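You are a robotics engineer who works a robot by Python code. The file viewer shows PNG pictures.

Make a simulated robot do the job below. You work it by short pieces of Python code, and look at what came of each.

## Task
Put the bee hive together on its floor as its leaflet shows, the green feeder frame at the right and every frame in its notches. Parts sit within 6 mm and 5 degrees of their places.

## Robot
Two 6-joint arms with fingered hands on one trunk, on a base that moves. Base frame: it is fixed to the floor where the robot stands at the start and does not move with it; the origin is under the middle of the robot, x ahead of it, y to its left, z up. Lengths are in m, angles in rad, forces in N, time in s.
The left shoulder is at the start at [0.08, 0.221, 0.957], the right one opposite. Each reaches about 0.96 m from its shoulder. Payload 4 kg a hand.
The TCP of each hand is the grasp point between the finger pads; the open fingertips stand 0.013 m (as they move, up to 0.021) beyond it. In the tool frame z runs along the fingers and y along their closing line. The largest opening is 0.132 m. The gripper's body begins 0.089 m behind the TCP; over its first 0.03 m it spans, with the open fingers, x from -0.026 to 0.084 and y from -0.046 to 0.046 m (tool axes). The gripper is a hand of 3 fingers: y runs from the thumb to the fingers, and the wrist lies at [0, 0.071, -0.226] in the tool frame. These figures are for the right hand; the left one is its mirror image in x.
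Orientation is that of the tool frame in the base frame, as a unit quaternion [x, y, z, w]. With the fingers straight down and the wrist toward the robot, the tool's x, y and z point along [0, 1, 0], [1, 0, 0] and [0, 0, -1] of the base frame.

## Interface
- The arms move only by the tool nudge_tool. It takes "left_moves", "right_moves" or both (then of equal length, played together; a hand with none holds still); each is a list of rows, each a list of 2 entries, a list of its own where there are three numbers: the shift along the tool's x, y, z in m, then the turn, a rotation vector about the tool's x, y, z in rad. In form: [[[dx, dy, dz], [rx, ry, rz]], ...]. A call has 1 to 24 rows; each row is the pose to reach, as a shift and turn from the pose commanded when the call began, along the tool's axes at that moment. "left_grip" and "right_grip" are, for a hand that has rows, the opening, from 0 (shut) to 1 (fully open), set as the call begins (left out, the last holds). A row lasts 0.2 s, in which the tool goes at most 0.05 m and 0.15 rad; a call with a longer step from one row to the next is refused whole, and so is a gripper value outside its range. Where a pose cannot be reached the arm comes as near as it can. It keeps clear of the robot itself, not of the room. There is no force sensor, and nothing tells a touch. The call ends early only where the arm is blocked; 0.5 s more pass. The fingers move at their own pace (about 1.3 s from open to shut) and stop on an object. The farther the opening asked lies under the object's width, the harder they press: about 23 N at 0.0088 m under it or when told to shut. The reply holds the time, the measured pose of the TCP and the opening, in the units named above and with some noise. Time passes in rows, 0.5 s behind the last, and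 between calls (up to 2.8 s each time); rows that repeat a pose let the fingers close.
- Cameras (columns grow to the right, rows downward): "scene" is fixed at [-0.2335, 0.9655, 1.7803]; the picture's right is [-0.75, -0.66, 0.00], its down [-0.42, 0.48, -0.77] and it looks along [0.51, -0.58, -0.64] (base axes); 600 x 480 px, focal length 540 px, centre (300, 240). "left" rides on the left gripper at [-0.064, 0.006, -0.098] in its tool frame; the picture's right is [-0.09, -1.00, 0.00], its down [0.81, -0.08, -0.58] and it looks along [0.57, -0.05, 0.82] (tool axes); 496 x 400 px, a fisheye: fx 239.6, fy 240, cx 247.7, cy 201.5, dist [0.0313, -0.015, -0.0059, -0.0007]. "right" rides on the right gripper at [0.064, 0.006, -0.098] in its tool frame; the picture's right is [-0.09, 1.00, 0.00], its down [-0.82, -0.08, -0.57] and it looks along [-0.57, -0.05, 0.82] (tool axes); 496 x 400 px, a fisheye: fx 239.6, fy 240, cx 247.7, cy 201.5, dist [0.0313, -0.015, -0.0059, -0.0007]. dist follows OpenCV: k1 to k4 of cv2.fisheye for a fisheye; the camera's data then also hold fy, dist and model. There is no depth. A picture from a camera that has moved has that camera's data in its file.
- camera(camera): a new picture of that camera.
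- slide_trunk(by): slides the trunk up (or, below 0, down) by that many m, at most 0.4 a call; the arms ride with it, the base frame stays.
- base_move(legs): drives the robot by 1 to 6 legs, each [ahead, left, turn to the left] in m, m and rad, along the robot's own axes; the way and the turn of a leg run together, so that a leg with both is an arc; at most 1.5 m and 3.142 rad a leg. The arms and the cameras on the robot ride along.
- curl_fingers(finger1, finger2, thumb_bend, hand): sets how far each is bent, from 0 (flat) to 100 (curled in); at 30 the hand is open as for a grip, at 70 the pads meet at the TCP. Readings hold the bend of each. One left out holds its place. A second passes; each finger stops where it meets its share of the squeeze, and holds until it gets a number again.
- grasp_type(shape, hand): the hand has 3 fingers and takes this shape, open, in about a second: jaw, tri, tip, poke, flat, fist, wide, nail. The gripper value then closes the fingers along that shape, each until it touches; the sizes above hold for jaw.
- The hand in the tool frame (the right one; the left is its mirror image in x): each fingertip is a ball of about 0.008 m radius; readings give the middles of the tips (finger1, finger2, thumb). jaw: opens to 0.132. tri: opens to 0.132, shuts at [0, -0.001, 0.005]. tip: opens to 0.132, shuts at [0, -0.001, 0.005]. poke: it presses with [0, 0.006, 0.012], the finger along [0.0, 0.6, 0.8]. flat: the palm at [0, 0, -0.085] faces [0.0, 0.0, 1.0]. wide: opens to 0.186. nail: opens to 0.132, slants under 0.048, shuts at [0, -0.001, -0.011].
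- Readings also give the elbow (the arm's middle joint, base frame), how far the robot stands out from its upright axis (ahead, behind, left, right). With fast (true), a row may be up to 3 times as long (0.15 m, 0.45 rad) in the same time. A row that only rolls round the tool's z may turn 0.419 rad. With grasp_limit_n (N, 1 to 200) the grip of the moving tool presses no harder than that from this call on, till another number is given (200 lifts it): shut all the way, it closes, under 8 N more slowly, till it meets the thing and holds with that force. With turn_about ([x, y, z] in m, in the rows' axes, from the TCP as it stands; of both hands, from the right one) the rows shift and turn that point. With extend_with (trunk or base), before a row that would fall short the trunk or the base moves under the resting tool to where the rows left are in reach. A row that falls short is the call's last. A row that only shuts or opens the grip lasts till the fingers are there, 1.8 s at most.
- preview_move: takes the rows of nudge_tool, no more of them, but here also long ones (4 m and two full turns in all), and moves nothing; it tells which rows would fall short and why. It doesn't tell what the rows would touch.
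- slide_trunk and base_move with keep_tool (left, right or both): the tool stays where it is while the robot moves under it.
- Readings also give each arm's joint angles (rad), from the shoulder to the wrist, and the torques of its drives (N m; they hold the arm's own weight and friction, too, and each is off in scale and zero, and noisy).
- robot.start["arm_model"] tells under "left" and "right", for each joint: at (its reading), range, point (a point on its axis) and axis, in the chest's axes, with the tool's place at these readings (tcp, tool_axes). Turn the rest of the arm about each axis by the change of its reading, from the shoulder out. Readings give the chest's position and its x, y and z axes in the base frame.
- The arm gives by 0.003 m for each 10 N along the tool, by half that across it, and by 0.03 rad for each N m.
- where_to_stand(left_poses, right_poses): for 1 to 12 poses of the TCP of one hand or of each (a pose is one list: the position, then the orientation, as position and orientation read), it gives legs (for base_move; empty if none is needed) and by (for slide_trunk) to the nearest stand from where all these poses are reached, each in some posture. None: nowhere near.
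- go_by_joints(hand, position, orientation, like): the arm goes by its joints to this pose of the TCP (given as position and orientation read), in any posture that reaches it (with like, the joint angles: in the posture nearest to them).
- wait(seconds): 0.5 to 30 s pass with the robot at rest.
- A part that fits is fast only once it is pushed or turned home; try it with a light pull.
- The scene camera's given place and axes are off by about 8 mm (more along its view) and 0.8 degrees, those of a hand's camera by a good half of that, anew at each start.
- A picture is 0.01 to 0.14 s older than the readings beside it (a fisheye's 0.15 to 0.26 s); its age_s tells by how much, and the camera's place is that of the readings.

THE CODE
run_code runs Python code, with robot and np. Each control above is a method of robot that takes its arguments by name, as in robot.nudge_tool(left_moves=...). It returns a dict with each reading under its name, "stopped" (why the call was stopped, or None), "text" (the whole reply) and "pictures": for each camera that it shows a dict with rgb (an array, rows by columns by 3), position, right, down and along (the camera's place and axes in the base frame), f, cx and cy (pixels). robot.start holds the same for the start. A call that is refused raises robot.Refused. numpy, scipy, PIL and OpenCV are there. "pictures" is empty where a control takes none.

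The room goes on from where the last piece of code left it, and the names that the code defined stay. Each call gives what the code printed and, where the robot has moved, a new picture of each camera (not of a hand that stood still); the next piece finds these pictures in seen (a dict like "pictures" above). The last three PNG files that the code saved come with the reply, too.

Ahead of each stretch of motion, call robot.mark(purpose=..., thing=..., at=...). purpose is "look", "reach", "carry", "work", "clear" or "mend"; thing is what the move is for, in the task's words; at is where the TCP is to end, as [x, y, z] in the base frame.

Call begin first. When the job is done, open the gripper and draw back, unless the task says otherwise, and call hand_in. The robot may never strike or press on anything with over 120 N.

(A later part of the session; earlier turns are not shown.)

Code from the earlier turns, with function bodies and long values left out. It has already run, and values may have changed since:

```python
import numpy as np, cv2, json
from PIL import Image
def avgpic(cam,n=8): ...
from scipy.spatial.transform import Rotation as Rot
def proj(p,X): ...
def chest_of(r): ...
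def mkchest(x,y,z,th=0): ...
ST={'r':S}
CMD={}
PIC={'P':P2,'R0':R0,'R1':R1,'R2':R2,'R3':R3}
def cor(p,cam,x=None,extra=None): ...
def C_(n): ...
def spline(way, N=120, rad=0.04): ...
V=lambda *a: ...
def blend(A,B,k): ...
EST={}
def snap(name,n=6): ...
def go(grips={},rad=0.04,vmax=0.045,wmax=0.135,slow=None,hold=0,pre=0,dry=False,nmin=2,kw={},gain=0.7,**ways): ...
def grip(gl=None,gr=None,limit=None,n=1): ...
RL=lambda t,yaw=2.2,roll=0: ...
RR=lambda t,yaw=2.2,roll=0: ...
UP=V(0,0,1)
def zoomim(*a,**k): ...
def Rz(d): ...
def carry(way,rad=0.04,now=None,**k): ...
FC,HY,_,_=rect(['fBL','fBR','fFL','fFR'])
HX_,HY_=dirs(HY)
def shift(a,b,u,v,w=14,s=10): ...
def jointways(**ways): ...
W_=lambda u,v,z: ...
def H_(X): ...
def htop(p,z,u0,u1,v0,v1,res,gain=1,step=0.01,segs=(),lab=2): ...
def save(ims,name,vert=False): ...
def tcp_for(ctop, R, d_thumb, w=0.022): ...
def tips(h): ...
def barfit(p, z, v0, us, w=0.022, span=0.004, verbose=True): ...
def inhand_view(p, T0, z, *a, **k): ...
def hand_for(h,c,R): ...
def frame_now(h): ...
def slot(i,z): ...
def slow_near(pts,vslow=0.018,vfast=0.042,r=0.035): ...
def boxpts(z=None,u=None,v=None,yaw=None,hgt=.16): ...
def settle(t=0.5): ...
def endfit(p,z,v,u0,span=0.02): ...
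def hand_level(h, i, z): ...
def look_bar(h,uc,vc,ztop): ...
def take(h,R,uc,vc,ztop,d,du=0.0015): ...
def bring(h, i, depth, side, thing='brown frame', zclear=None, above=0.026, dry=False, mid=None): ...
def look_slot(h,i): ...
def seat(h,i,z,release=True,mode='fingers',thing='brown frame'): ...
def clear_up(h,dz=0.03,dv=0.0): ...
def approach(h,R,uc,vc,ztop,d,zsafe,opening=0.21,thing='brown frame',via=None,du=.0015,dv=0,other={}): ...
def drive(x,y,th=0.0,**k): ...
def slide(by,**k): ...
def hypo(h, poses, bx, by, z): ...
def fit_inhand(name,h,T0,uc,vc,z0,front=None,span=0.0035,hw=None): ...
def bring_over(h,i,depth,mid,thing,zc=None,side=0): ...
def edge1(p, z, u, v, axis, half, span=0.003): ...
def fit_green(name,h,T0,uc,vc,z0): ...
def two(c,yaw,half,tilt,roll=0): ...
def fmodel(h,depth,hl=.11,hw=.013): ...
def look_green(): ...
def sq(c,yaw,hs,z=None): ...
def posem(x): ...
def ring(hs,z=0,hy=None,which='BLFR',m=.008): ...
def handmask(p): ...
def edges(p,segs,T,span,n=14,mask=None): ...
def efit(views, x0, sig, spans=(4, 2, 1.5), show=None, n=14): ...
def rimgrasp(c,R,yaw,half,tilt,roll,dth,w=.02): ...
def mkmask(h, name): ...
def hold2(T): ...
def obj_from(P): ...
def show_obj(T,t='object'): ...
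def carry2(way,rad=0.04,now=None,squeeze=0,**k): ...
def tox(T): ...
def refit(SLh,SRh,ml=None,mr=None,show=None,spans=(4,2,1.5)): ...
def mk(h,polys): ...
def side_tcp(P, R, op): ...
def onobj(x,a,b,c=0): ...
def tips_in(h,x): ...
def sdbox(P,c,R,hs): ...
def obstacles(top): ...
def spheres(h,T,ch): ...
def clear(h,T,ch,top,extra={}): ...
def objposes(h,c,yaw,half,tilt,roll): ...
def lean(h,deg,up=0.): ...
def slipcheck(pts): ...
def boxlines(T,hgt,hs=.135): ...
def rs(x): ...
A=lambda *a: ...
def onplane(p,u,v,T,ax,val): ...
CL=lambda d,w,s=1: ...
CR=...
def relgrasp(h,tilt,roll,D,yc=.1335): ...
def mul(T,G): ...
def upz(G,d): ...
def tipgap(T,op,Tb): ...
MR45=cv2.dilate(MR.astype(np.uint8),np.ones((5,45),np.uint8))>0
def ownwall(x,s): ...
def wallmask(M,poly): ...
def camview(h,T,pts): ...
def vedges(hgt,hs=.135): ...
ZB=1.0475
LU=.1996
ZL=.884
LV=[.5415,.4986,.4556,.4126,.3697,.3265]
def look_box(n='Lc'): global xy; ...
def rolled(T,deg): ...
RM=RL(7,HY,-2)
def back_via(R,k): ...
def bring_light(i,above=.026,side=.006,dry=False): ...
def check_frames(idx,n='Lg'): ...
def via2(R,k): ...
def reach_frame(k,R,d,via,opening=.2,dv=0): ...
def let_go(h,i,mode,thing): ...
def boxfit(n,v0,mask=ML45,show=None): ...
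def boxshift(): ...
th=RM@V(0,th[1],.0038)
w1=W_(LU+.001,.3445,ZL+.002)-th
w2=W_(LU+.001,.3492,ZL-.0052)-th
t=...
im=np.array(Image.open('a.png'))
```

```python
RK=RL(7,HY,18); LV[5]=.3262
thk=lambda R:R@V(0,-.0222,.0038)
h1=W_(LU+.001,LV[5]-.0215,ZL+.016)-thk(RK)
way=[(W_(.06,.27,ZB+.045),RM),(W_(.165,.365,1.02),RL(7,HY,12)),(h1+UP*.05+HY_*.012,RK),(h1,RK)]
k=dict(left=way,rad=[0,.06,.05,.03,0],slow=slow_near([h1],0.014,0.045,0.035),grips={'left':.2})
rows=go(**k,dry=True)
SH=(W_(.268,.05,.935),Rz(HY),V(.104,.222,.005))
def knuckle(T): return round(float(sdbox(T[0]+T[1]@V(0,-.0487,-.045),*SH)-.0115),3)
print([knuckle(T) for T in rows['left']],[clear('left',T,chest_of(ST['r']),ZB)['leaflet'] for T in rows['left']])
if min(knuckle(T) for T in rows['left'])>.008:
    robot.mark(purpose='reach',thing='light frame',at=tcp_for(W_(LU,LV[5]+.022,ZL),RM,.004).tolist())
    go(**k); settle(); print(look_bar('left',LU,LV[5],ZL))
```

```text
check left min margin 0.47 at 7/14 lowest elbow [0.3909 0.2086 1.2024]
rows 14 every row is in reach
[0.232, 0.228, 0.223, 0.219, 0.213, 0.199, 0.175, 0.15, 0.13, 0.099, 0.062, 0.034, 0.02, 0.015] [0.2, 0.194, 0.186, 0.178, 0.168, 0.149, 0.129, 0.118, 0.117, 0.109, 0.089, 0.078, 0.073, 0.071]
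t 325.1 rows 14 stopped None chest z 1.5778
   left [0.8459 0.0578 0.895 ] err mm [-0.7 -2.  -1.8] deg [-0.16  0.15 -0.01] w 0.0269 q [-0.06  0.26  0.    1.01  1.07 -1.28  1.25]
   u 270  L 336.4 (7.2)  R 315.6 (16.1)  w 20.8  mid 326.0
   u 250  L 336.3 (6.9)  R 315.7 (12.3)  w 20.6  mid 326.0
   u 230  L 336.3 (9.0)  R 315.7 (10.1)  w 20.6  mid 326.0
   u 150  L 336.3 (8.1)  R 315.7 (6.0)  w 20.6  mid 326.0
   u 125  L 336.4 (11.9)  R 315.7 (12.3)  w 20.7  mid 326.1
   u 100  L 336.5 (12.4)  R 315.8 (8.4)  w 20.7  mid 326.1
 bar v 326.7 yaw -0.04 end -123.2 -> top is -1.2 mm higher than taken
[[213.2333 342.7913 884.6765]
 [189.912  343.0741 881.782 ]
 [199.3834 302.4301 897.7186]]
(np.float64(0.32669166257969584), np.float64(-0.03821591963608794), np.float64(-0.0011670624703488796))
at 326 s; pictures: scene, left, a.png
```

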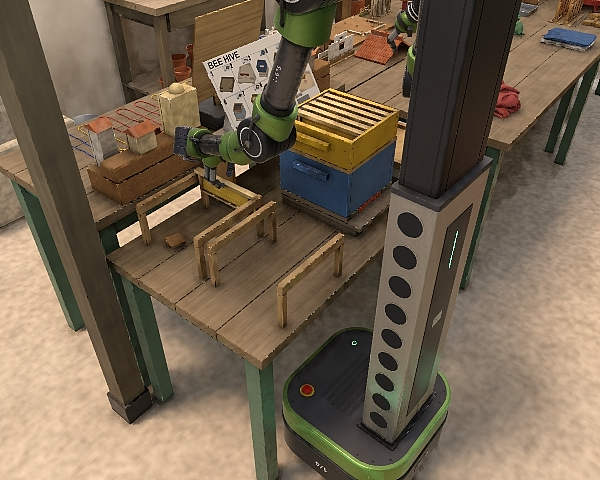

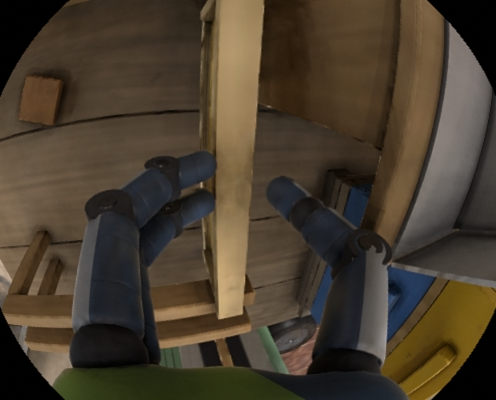

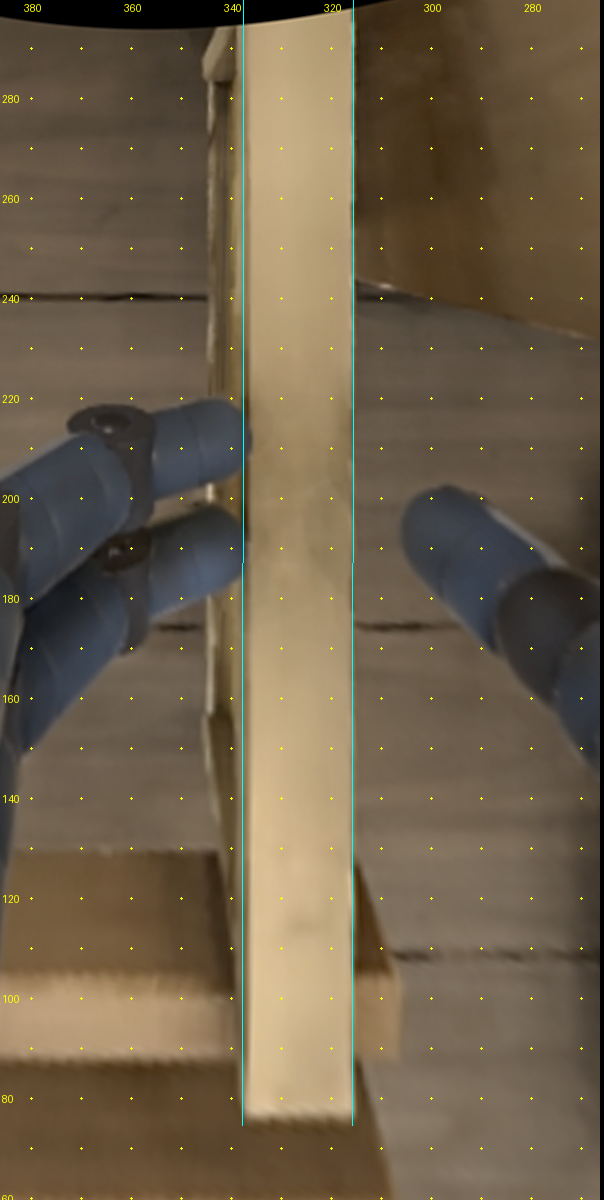

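```python
RS1=RL(6,HY,-3)
w1=W_(LU+.001,.3058,ZL-.005)-thk(RK); w2=W_(LU+.001,.3292,ZL-.0048)-thk(RS1); c=CMD['left']
path=spline([c,(w1,RK)],N=40)+[(W_(LU+.001,.3058+(.3292-.3058)*min(1,t*1.15),ZL-.005)-thk(RL(7-t,HY,18-21*t)),RL(7-t,HY,18-21*t)) for t in np.linspace(0,1,80)]
rows=go(left=path,vmax=.008,wmax=.07,dry=True); print([knuckle(T) for T in rows['left']])
go(left=path,vmax=.008,wmax=.07); t=tips('left'); print(t*1000)
snap('Lt'); save([htop(C_('Lt'),ZL,LU-.145,LU+.095,.28,.42,.0002,1.3)],'a.png')
```

```text
check left min margin 0.74 at 0/9 lowest elbow [0.4986 0.1997 1.225 ]
rows 9 every row is in reach
[0.012, 0.011, 0.012, 0.013, 0.015, 0.016, 0.018, 0.018, 0.017]
t 327.8 rows 9 stopped None chest z 1.5778
   left [0.8446 0.0857 0.8839] err mm [-0.3  1.8 -0. ] deg [ 0.11 -0.23  0.13] w 0.0272 q [-0.17  0.24  0.    1.11  0.66 -1.19  1.54]
[[212.2218 373.9363 880.681 ]
 [188.8585 374.1871 878.1437]
 [200.2944 331.0037 878.3407]]
at 328 s; pictures: scene, left, a.png
```

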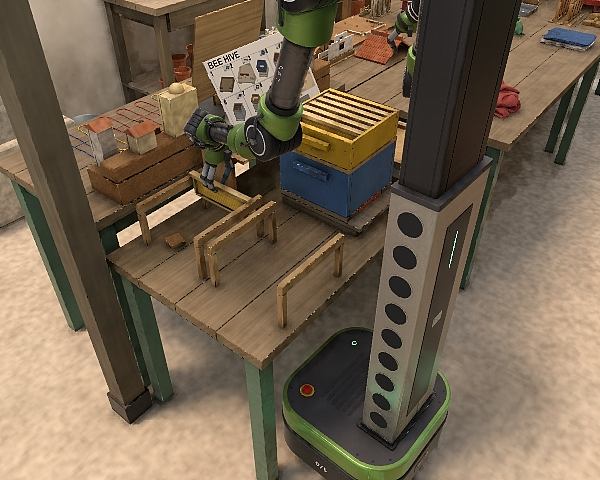

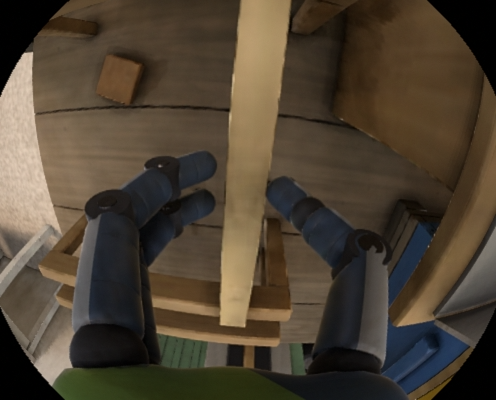

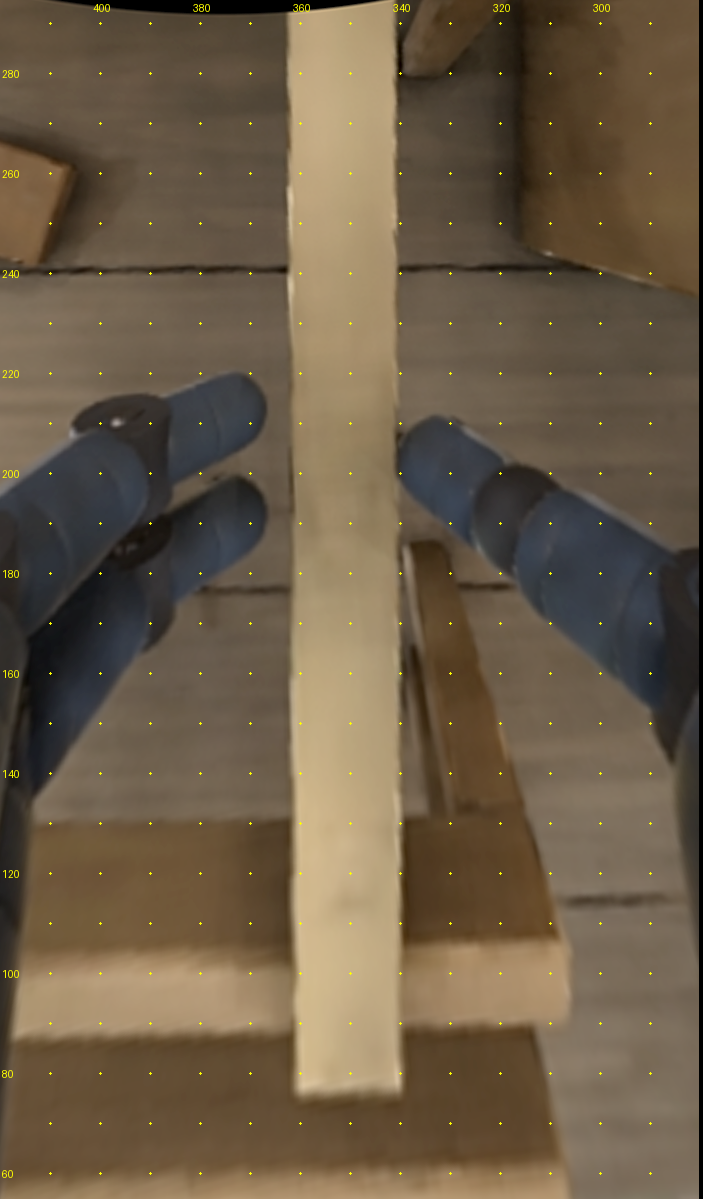

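```python
PIC['Lcov4']=PIC['Lt']
grip(gl=0); t=tips('left'); print(t*1000); vc=(t[:2,1].mean()+t[2,1])/2
T=blend(EST['left'],CMD['left'],0.3); snap('La'); im=fit_inhand('La','left',T,LU,vc,ZL); TK=(T,LU,vc,ZL)
if ST['r']['left_width']>.015 and t[:,2].max()<ZL-.0015: bring_light(0,above=.028,side=-.001)
```

```text
t 328.8 left [0.8446 0.0856 0.8836] w 0.0192 [[-0.0125, 0.0158, 0.0054], [0.0128, 0.0163, 0.0052], [-0.0001, -0.0168, 0.0033]] [-2.99, 21.55, 0.36, 8.02, 0.74, -0.18, -0.37]
[[212.7234 368.9396 880.4727]
 [187.5476 369.3747 877.9489]
 [200.4301 336.2476 879.4541]]
 in hand: dv -0.7 mm dz -0.1 mm yaw -0.03 pitch(front up) -0.33; end -123.7; res [-0.6  0.1  0.4  0.3 -0.1  0.   0.  -0.2 -0.5 -0.2  0.5 -0.5  0.3  0.2  0.1 -0.1 -0.1]
 check left min margin 0.34 at 8/16 lowest elbow [0.4147 0.197  1.2049]
rows 16 every row is in reach
t 332.7 rows 16 stopped None chest z 1.5763
   left [ 0.6588 -0.1776  1.0769] err mm [ 0.9 -0.4  1.6] deg [ 0.1   0.24 -0.01] w 0.0192 q [-0.92  0.16  0.    1.79  0.29 -1.37  2.51]
 in hand: dv -0.2 mm dz 0.1 mm yaw -0.28 pitch(front up) 0.78; end -128.0; res [ 0.2  0.   0.4 -0.2 -0.2 -0.1 -0.5 -0.1 -0.  -0.1  0.1  0.   0.6 -0.2  0.   0.2  0.3]
 frame (array([ 130.0541,   95.3515, 1074.983 ]), array([-119.9003,   96.4595, 1079.629 ]))  slot v 95.7
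[[  18.201   112.237  1073.7178]
 [  -6.9879  112.671  1071.3282]
 [   5.9076   79.5442 1072.7259]]
at 333 s; pictures: scene, left, a.png, b.png
```

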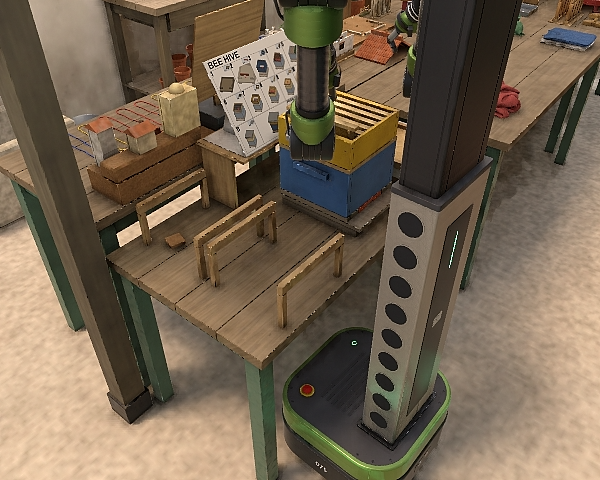

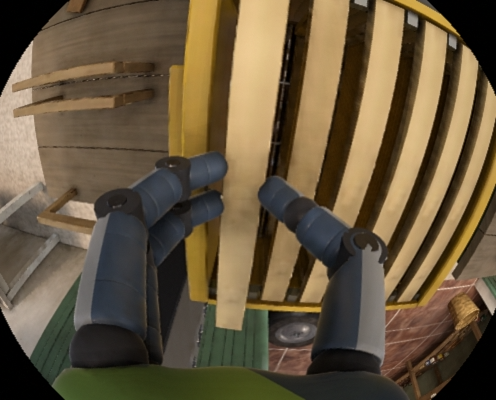

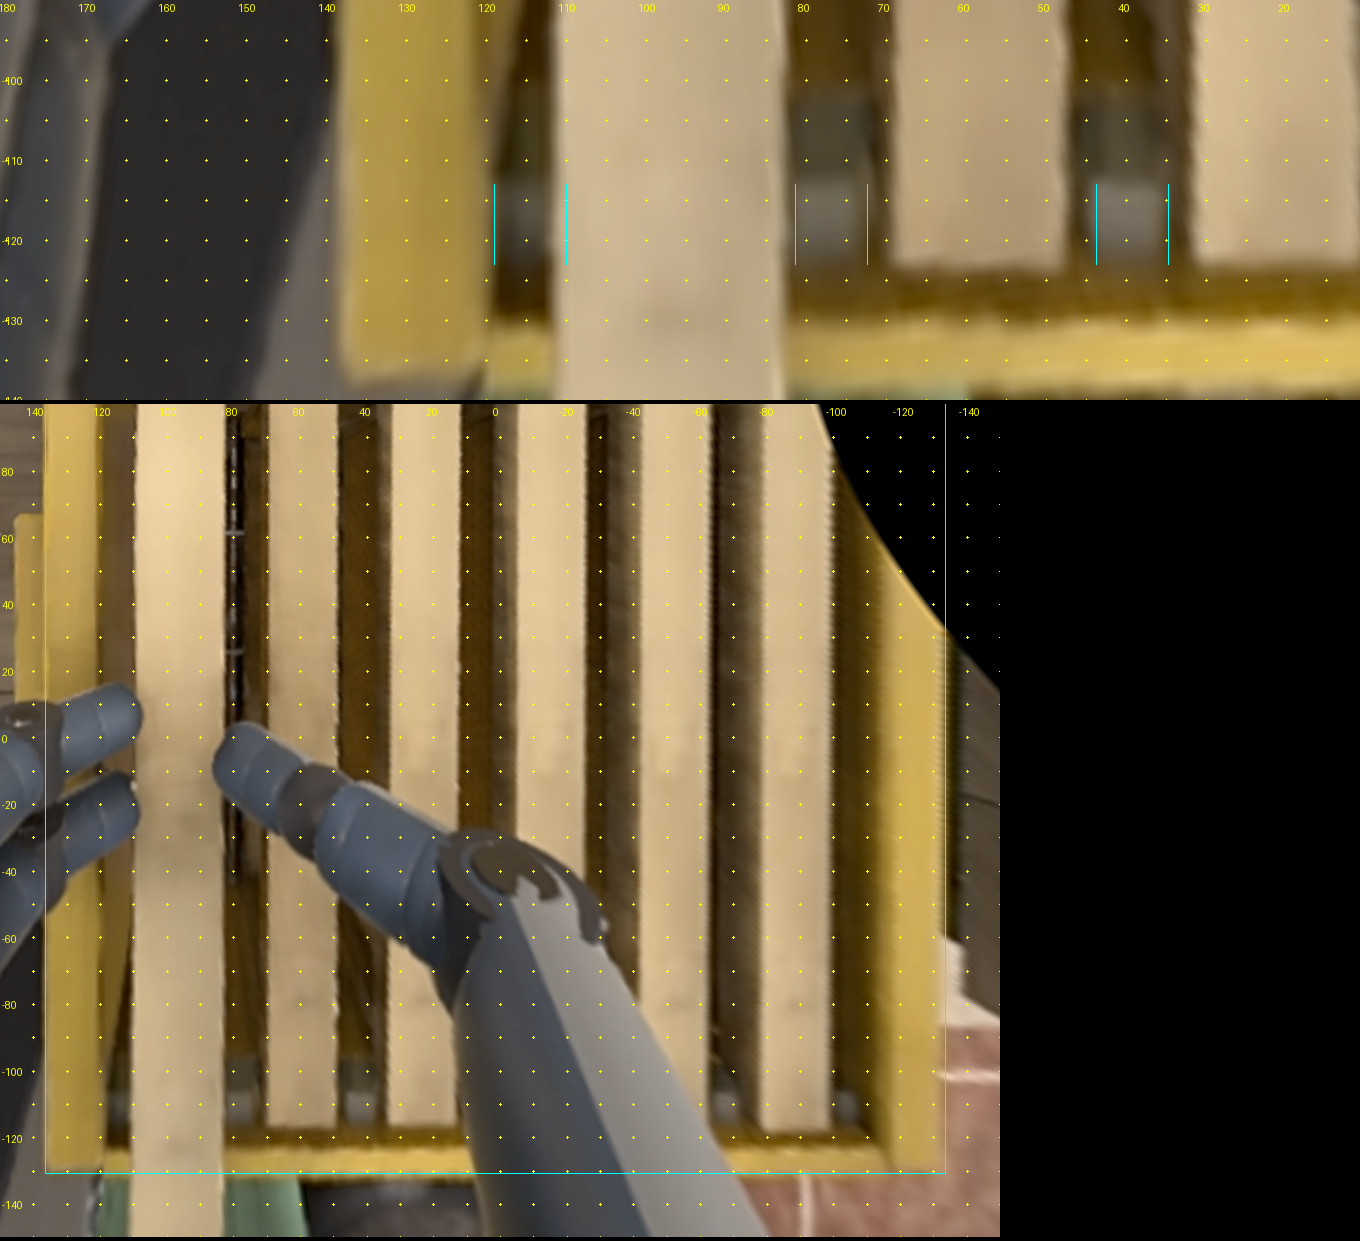

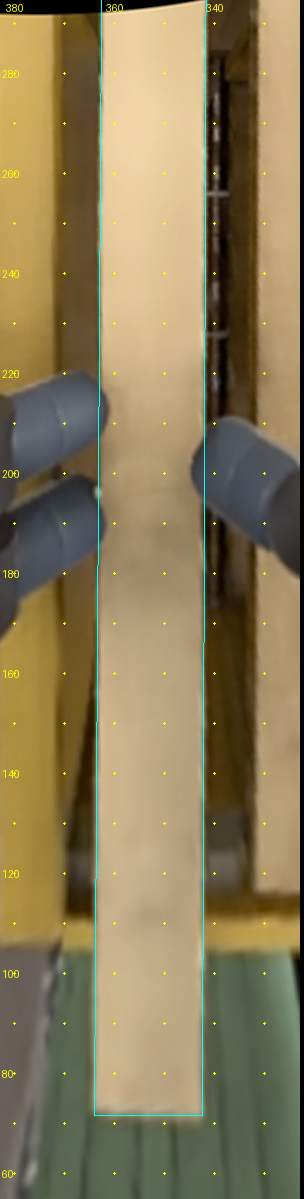

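```python
BOXU=.0045
seat('left',0,ZB+0.0125,mode=0.2,thing='light frame')
```

```text
t 334.3 rows 4 stopped None chest z 1.5763
   left [ 0.658  -0.1776  1.0589] err mm [-0.2  0.  -0.7] deg [ 0.    0.02 -0.29] w 0.0195 q [-0.92  0.15  0.    1.75  0.3  -1.32  2.5 ]
 frame (array([ 129.2847,   95.0777, 1057.0352]), array([-120.67  ,   96.3595, 1061.6202])) slot v 95.7 [-2.75, 19.24, 0.33, 8.58, 0.56, 0.09, -0.45] [66.0, 66.0, 63.0]
t 335.4 left [ 0.6579 -0.1778  1.0591] w 0.0262 [[-0.0125, 0.0202, 0.0055], [0.0115, 0.0187, 0.0052], [-0.0006, -0.0211, 0.0033]] [-2.95, 19.37, 0.45, 8.61, 0.41, -0.09, -0.33]
[[-0.0125, 0.0202, 0.0055], [0.0115, 0.0187, 0.0052], [-0.0006, -0.0211, 0.0033]]
at 335 s; pictures: scene, left, a.png
```

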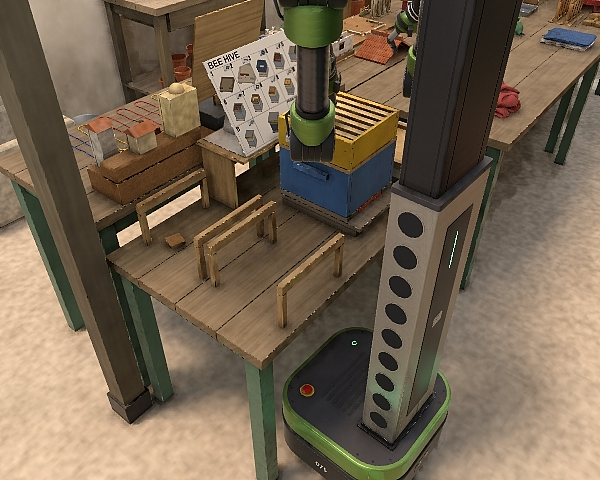

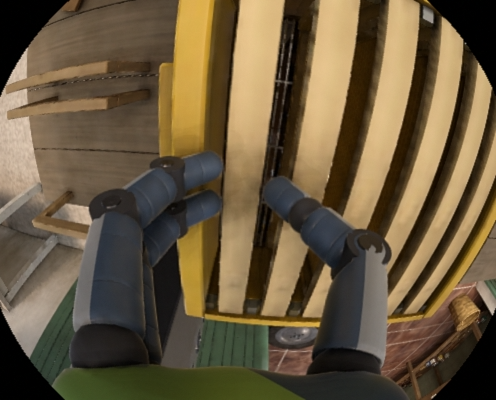

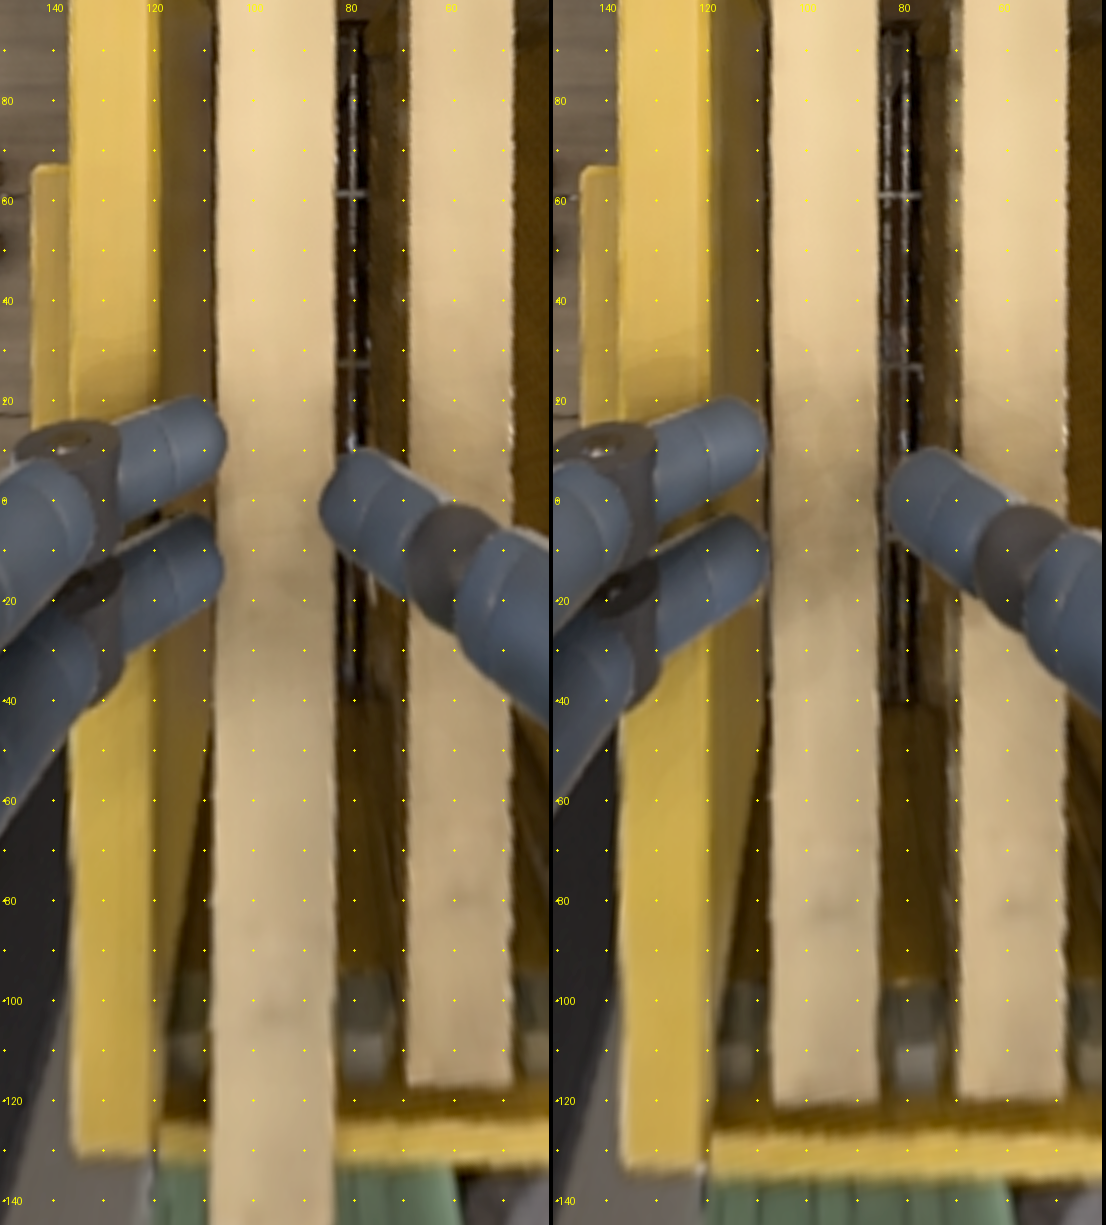

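```python
snap('Rp'); PS=cor(avgpic('scene',8),'scene')
save([htop(C_('Rp'),ZB-.0025,.06,.15,-.14,.14,.0003,1.3)],'b.png')
CS=ring(.135,which='RBF')+ring(.117,which='RBFL')
CR=efit([(C_('Rp'),CS,MR45)],CR,[.02,.02,.004,5,.5,.5],spans=(4,2,1.5),show=700)
def obstacles(top):
    RH=Rz(HY); a=np.degrees(np.arctan2(.245,.16))
    return {'hive':(W_(.003,0,(top+.72)/2),RH,V(.135,.135,(top-.72)/2)),'cleat':(W_(.003,0,1.013),RH,V(.065,.152,.01)),
            'leaflet':(V(.908,-.232,1.068),Rz(2.2)@Rot.from_euler('y',-a,degrees=True).as_matrix(),V(.148,.215,.004)),
            'shelf':(V(.915,-.22,.83),Rz(2.2),V(.10,.222,.115))}
def sidegrasp(h,tilt,roll,op,D,half):
    s=1 if h=='left' else -1; R=(RL if h=='left' else RR)(tilt,0,roll); return side_tcp(V(0,s*(half+.008),-D),R,op),R
TC_=(V(.5835,-.6216,.818),Rz(2.3)); ZC=ZB+.026
STN=[TC_,(TC_[0]+UP*.08,TC_[1]),(TC_[0]+UP*.16,TC_[1]),(V(.61,-.60,ZC+.02),Rz(HY)),(W_(.003,-.2,ZC+.025),Rz(HY)),(W_(.003,0,ZC+.025),Rz(HY)),(W_(.003,0,ZC),Rz(HY))]
for bx in (.08,.135):
  ch=mkchest(bx,-.475,1.578)
  for h in ('left','right'):
    out=[]
    for tilt in (12,18,24,30,36):
        for roll in (-3,0,3,6):
            ms=[];cl=[]
            for T in STN:
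                d=clear(h,mul(T,sidegrasp(h,tilt,roll,.66,.013,.135)),ch,ZB)
                ms.append(-9 if d is None else min(d['m'],d['q4']-.3)); cl.append(-9 if d is None else min(d['hive'],d['cleat'],d['leaflet']))
            out.append((round(min(ms),2),round(min(cl),3),tilt,roll,int(np.argmin(ms)),int(np.argmin(cl))))
    print(bx,h,[o for o in sorted(out)[::-1] if o[0]>.08 and o[1]>.01][:12])
```

```text
px res by edge [(0, 5, 0.0), (1, 5, -0.12), (2, 2, -0.0), (3, 5, -0.0), (4, 6, 0.08), (5, 3, -0.0), (6, 12, 0.0)]
 pose [ 0.5828 -0.6156  0.8222] hive [ -85.3 -339.3  822.2] yaw-HY 0.36 roll -0.22 pitch -0.01
0.08 left [(0.5, 0.047, 36, -3, 5, 0), (0.45, 0.041, 36, 0, 5, 0), (0.41, 0.035, 36, 3, 5, 0), (0.41, 0.031, 30, -3, 5, 0), (0.37, 0.031, 36, 6, 5, 0), (0.37, 0.024, 30, 0, 5, 0), (0.34, 0.017, 30, 3, 5, 0), (0.32, 0.016, 24, -3, 5, 0), (0.31, 0.011, 30, 6, 5, 0)]
0.08 right [(0.28, 0.082, 24, 6, 3, 6), (0.27, 0.076, 30, 6, 5, 6), (0.24, 0.08, 24, 3, 5, 6), (0.23, 0.085, 18, 3, 3, 6), (0.21, 0.087, 18, 6, 3, 6), (0.21, 0.082, 18, 0, 5, 6), (0.2, 0.074, 30, 3, 5, 6), (0.2, 0.069, 36, 6, 0, 6), (0.19, 0.083, 12, -3, 3, 6), (0.18, 0.086, 12, 0, 3, 6), (0.17, 0.078, 24, 0, 5, 6), (0.17, 0.067, 36, 3, 5, 6)]
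0.135 left [(0.45, 0.047, 36, -3, 5, 0), (0.41, 0.041, 36, 0, 5, 0), (0.36, 0.035, 36, 3, 5, 0), (0.36, 0.031, 30, -3, 5, 0), (0.32, 0.023, 30, 0, 5, 0), (0.31, 0.03, 36, 6, 5, 0), (0.29, 0.017, 30, 3, 5, 0), (0.27, 0.016, 24, -3, 5, 0), (0.25, 0.011, 30, 6, 5, 0)]
0.135 right [(0.25, 0.082, 24, 6, 3, 6), (0.21, 0.076, 30, 6, 5, 6), (0.2, 0.085, 18, 3, 3, 6), (0.19, 0.08, 24, 3, 5, 6), (0.18, 0.069, 36, 6, 0, 6), (0.17, 0.087, 18, 6, 3, 6), (0.17, 0.082, 18, 0, 5, 6), (0.16, 0.083, 12, -3, 3, 6), (0.14, 0.086, 12, 0, 3, 6), (0.14, 0.074, 30, 3, 5, 6), (0.12, 0.088, 12, 3, 3, 6), (0.12, 0.078, 24, 0, 5, 6)]
at 335 s; pictures: b.png, a.png
```

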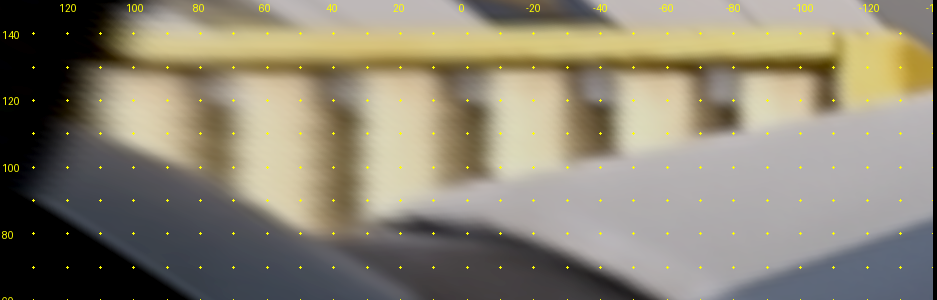

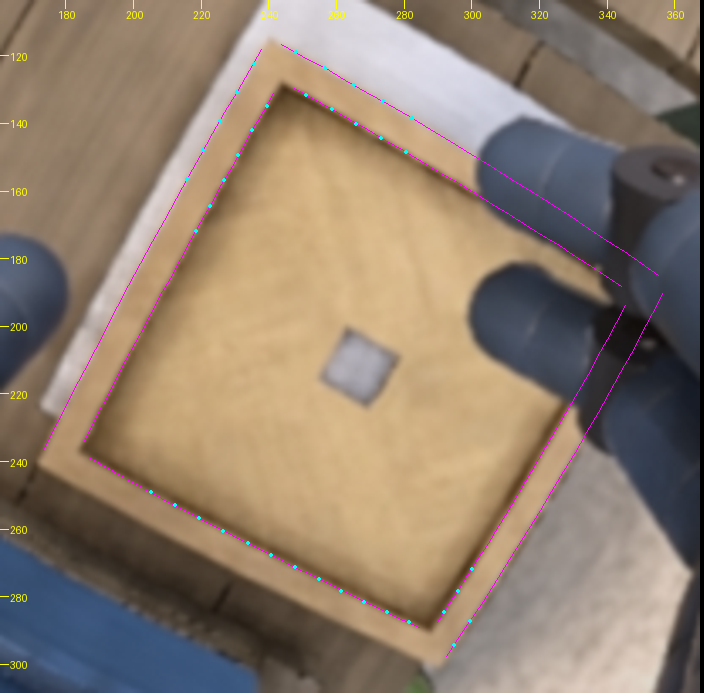

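```python
import inspect
p=cor(avgpic('scene',10),'scene'); PIC['S335']=p
im=Image.fromarray(p['rgb'].astype(np.uint8)).resize((1500,1200),Image.LANCZOS); im.save('s.png')
print(CR, CS)
```

```text
[ 0.5828 -0.6156  0.8222  2.2776 -0.2163 -0.0053] [(array([ 0.127, -0.135,  0.   ]), array([-0.127, -0.135,  0.   ])), (array([0.135, 0.127, 0.   ]), array([ 0.135, -0.127,  0.   ])), (array([-0.135,  0.127,  0.   ]), array([-0.135, -0.127,  0.   ])), (array([ 0.109, -0.117,  0.   ]), array([-0.109, -0.117,  0.   ])), (array([0.117, 0.109, 0.   ]), array([ 0.117, -0.109,  0.   ])), (array([-0.117,  0.109,  0.   ]), array([-0.117, -0.109,  0.   ])), (array([0.109, 0.117, 0.   ]), array([-0.109,  0.117,  0.   ]))]
at 335 s; pictures: s.png
```

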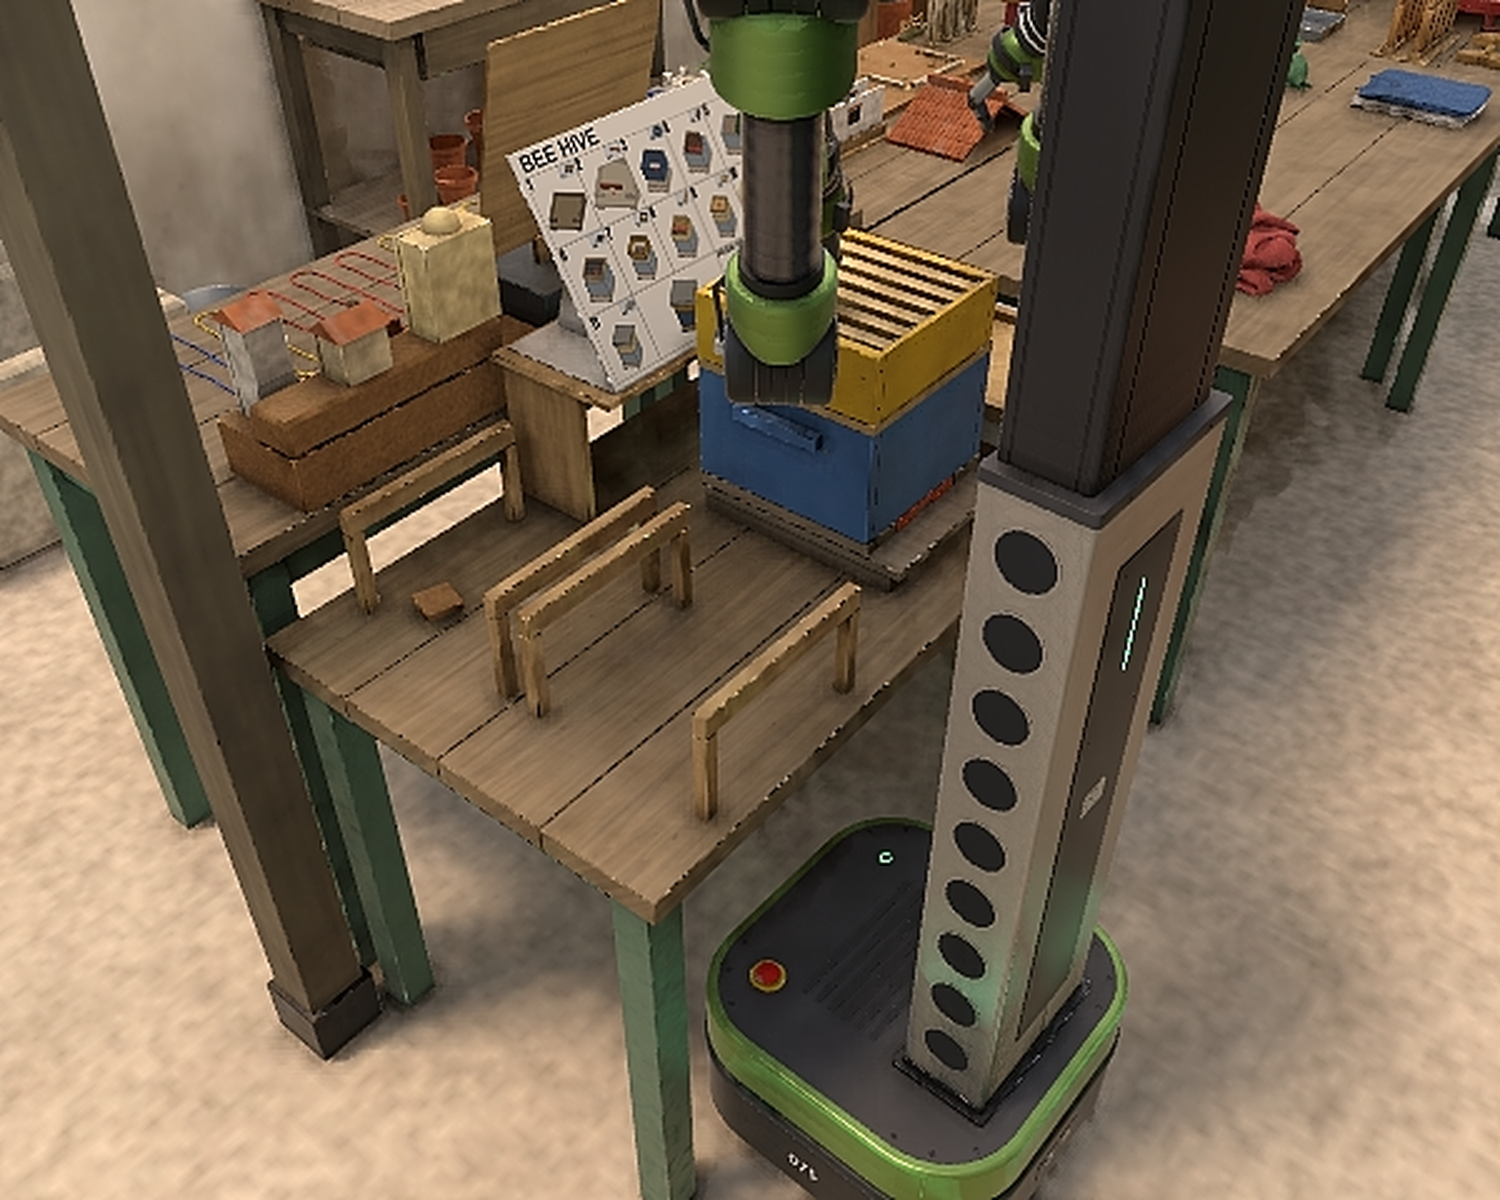

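```python
snap('Rpark'); snap('Lrel')
a=zoomim(C_('Rpark'),0,0,496,400,2,'',grid=20); b=zoomim(C_('Lrel'),0,0,496,400,2,'',grid=20)
save([a,b],'a.png')
print(list(PIC.keys()))
```

```text
['P', 'R0', 'R1', 'R2', 'R3', 'L1', 'L2', 'L3', 'L4', 'L5', 'R4', 'P3', 'L6', 'R5', 'L7', 'R6', 'L8', 'P4', 'L9', 'R7', 'L10', 'R8', 'L11', 'R9', 'P5', 'L12', 'R10', 'L13', 'R11', 'L14', 'R12', 'R13', 'L15', 'P6', 'R14', 'P7', 'Rt', 'Ra', 'Rb', 'Rc', 'Rd', 'P8', 'Re', 'Rf', 'Rg', 'Lt', 'Rp', 'La', 'Lc', 'P9', 'Le', 'Lf', 'Lb', 'Lx', 'Rx', 'Ly', 'Ry', 'Rz', 'Lz', 'Lr', 'Lg', 'Lcov1', 'Lcov2', 'Lh', 'Li', 'Lcov3', 'Lcov4', 'S335', 'Rpark', 'Lrel']
at 335 s; pictures: a.png
```

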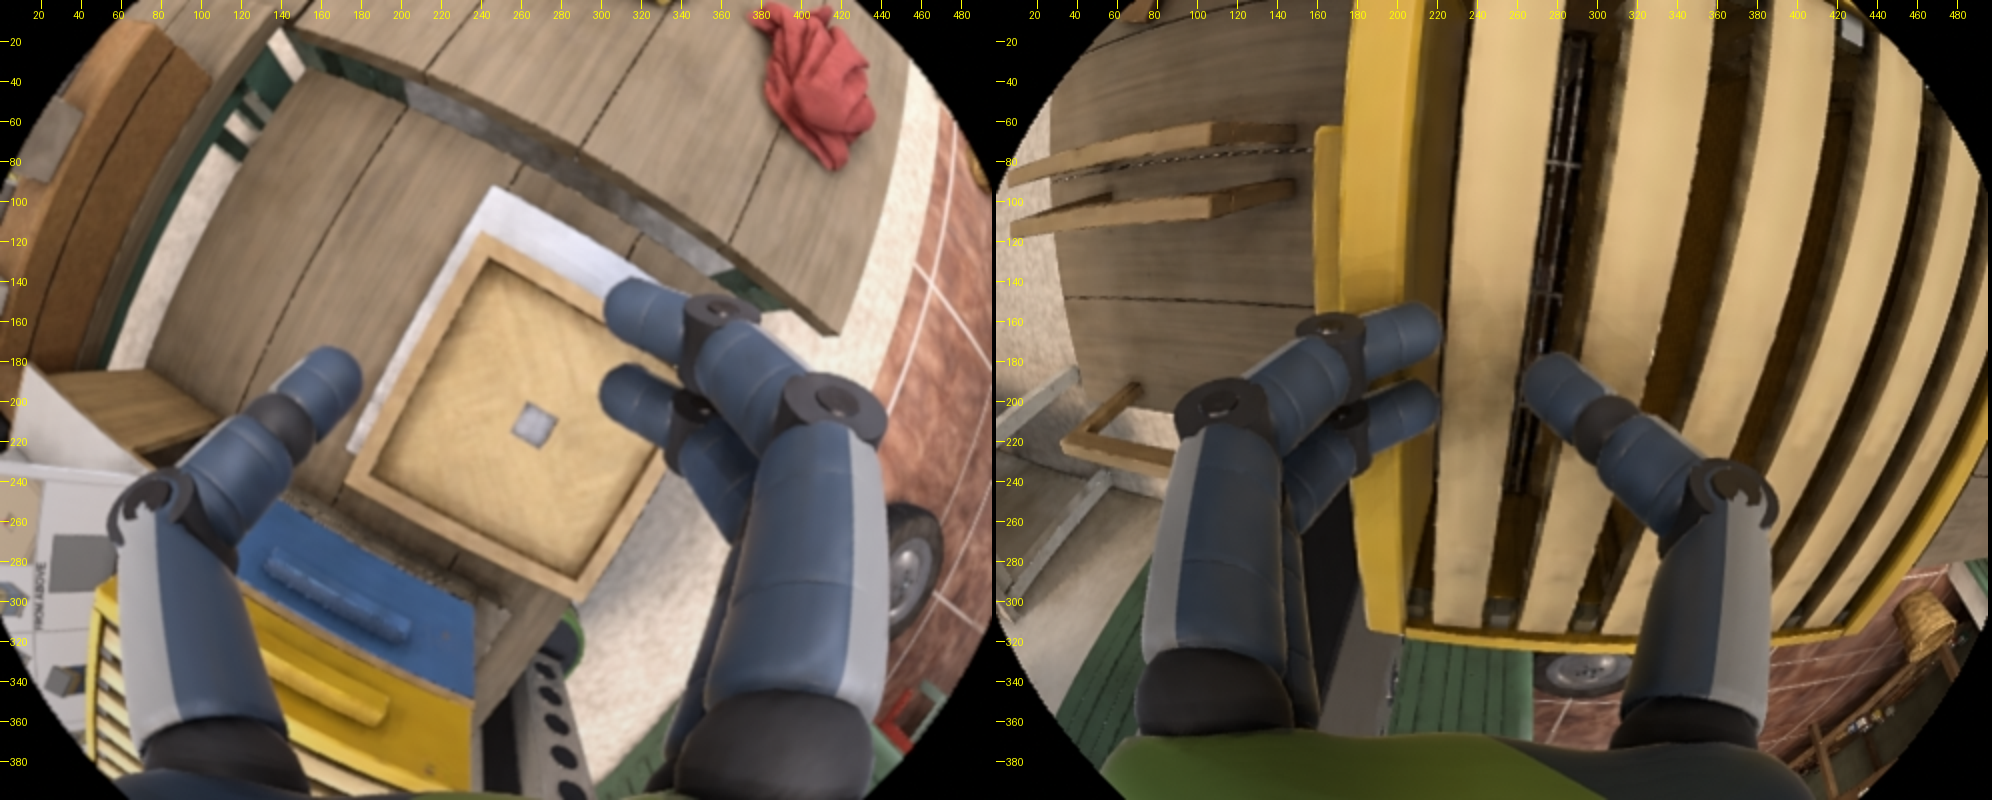

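```python
segs=ring(.135,0)+ring(.117,0)
x=efit([(C_('Rpark'),segs,MR45)],[.583,-.618,.82,2.3,0,0],[.02,.02,.02,5,1,1],spans=(4,2,1.5),show=900)
print(MR45.shape, MR45.dtype)
```

```text
px res by edge [(0, 5, -0.1), (1, 11, -0.2), (2, 2, 0.05), (3, 5, 0.1), (4, 6, 0.05), (5, 12, 0.1), (6, 3, -0.0), (7, 5, -0.1)]
 pose [ 0.5829 -0.6156  0.8224] hive [ -85.2 -339.3  822.4] yaw-HY 0.30 roll 0.10 pitch -0.02
(400, 496) bool
at 335 s; pictures: a.png
```

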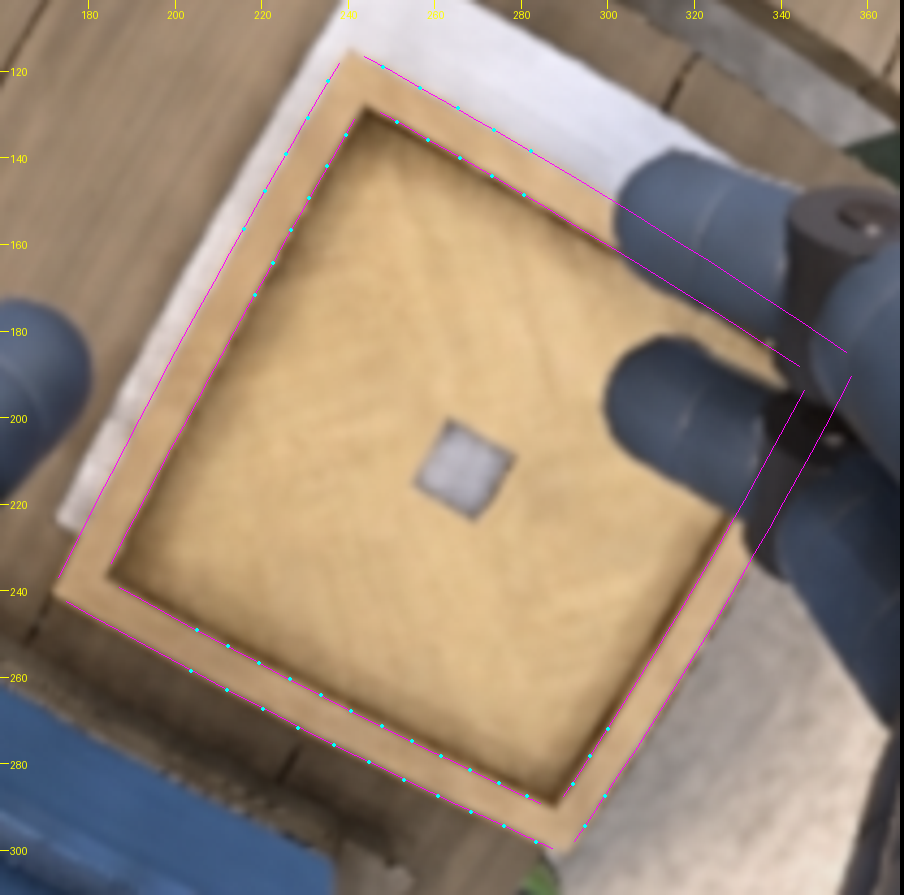

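```python
import cv2
a_=np.degrees(np.arctan2(.245,.16)); RLf=Rz(2.2)@Rot.from_euler('y',-a_,degrees=True).as_matrix(); cL=V(.908,-.232,1.068)
def rect(p,c,R,sx,sy,px=2500):
    xs=np.arange(sx,-sx,-1/px); ys=np.arange(sy,-sy,-1/px); X,Y=np.meshgrid(xs,ys,indexing='ij')
    P=c+np.stack([X,Y,0*X],-1).reshape(-1,3)@R.T
    uv=proj(p,P).reshape(X.shape+(2,)).astype(np.float32)
    return cv2.remap(p['rgb'].astype(np.uint8),uv[...,0],uv[...,1],cv2.INTER_CUBIC)
sc=[]
for k,p in PIC.items():
    try:
        p=C_(k) if k[0] in 'LR' else p
        pts=[cL+RLf@V(-.09,y,0) for y in (.18,.09,0,-.1,-.18)]
        uv=np.array([proj(p,q) for q in pts]); d=[(q-np.array(p['position']))@np.array(p['along']) for q in pts]
        ins=[(0<u<p['rgb'].shape[1] and 0<v<p['rgb'].shape[0] and dd>0) for (u,v),dd in zip(uv,d)]
        e=np.linalg.norm(proj(p,pts[1]+RLf@V(.01,0,0))-uv[1]); e2=np.linalg.norm(proj(p,pts[1]+RLf@V(0,.01,0))-uv[1])
        sc.append((sum(ins),round(min(e,e2),1),k))
    except Exception as ex: pass
print(sorted(sc)[::-1][:25])
```

```text
[(np.int64(5), np.float64(8.5), 'Lx'), (np.int64(5), np.float64(8.0), 'R2'), (np.int64(5), np.float64(5.2), 'R3'), (np.int64(5), np.float64(4.7), 'L15'), (np.int64(5), np.float64(2.5), 'Rpark'), (np.int64(5), np.float64(2.5), 'Rp'), (np.int64(5), np.float64(2.4), 'S335'), (np.int64(5), np.float64(2.4), 'P9'), (np.int64(5), np.float64(2.4), 'P8'), (np.int64(5), np.float64(2.4), 'P7'), (np.int64(5), np.float64(2.4), 'P6'), (np.int64(5), np.float64(2.4), 'P5'), (np.int64(5), np.float64(2.4), 'P4'), (np.int64(5), np.float64(2.4), 'P3'), (np.int64(5), np.float64(2.4), 'P'), (np.int64(5), np.float64(1.1), 'R6'), (np.int64(4), np.float64(3.0), 'R5'), (np.int64(4), np.float64(3.0), 'R4'), (np.int64(3), np.float64(5.5), 'Rz'), (np.int64(2),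 np.float64(3.5), 'Ly'), (np.int64(2), np.float64(1.7), 'L9'), (np.int64(2), np.float64(1.5), 'L11'), (np.int64(1), np.float64(8.8), 'Lz'), (np.int64(1), np.float64(8.4), 'Lh'), (np.int64(1), np.float64(8.3), 'Li')]
at 335 s; pictures: none, as the robot has not moved
```

```python
for i,k in enumerate(['R2','Lx','R3']):
    Image.fromarray(rect(C_(k),cL,RLf,.17,.25,3400)).save('l%d.png'%i)
```

```text
at 335 s; pictures: l0.png, l1.png, l2.png
```

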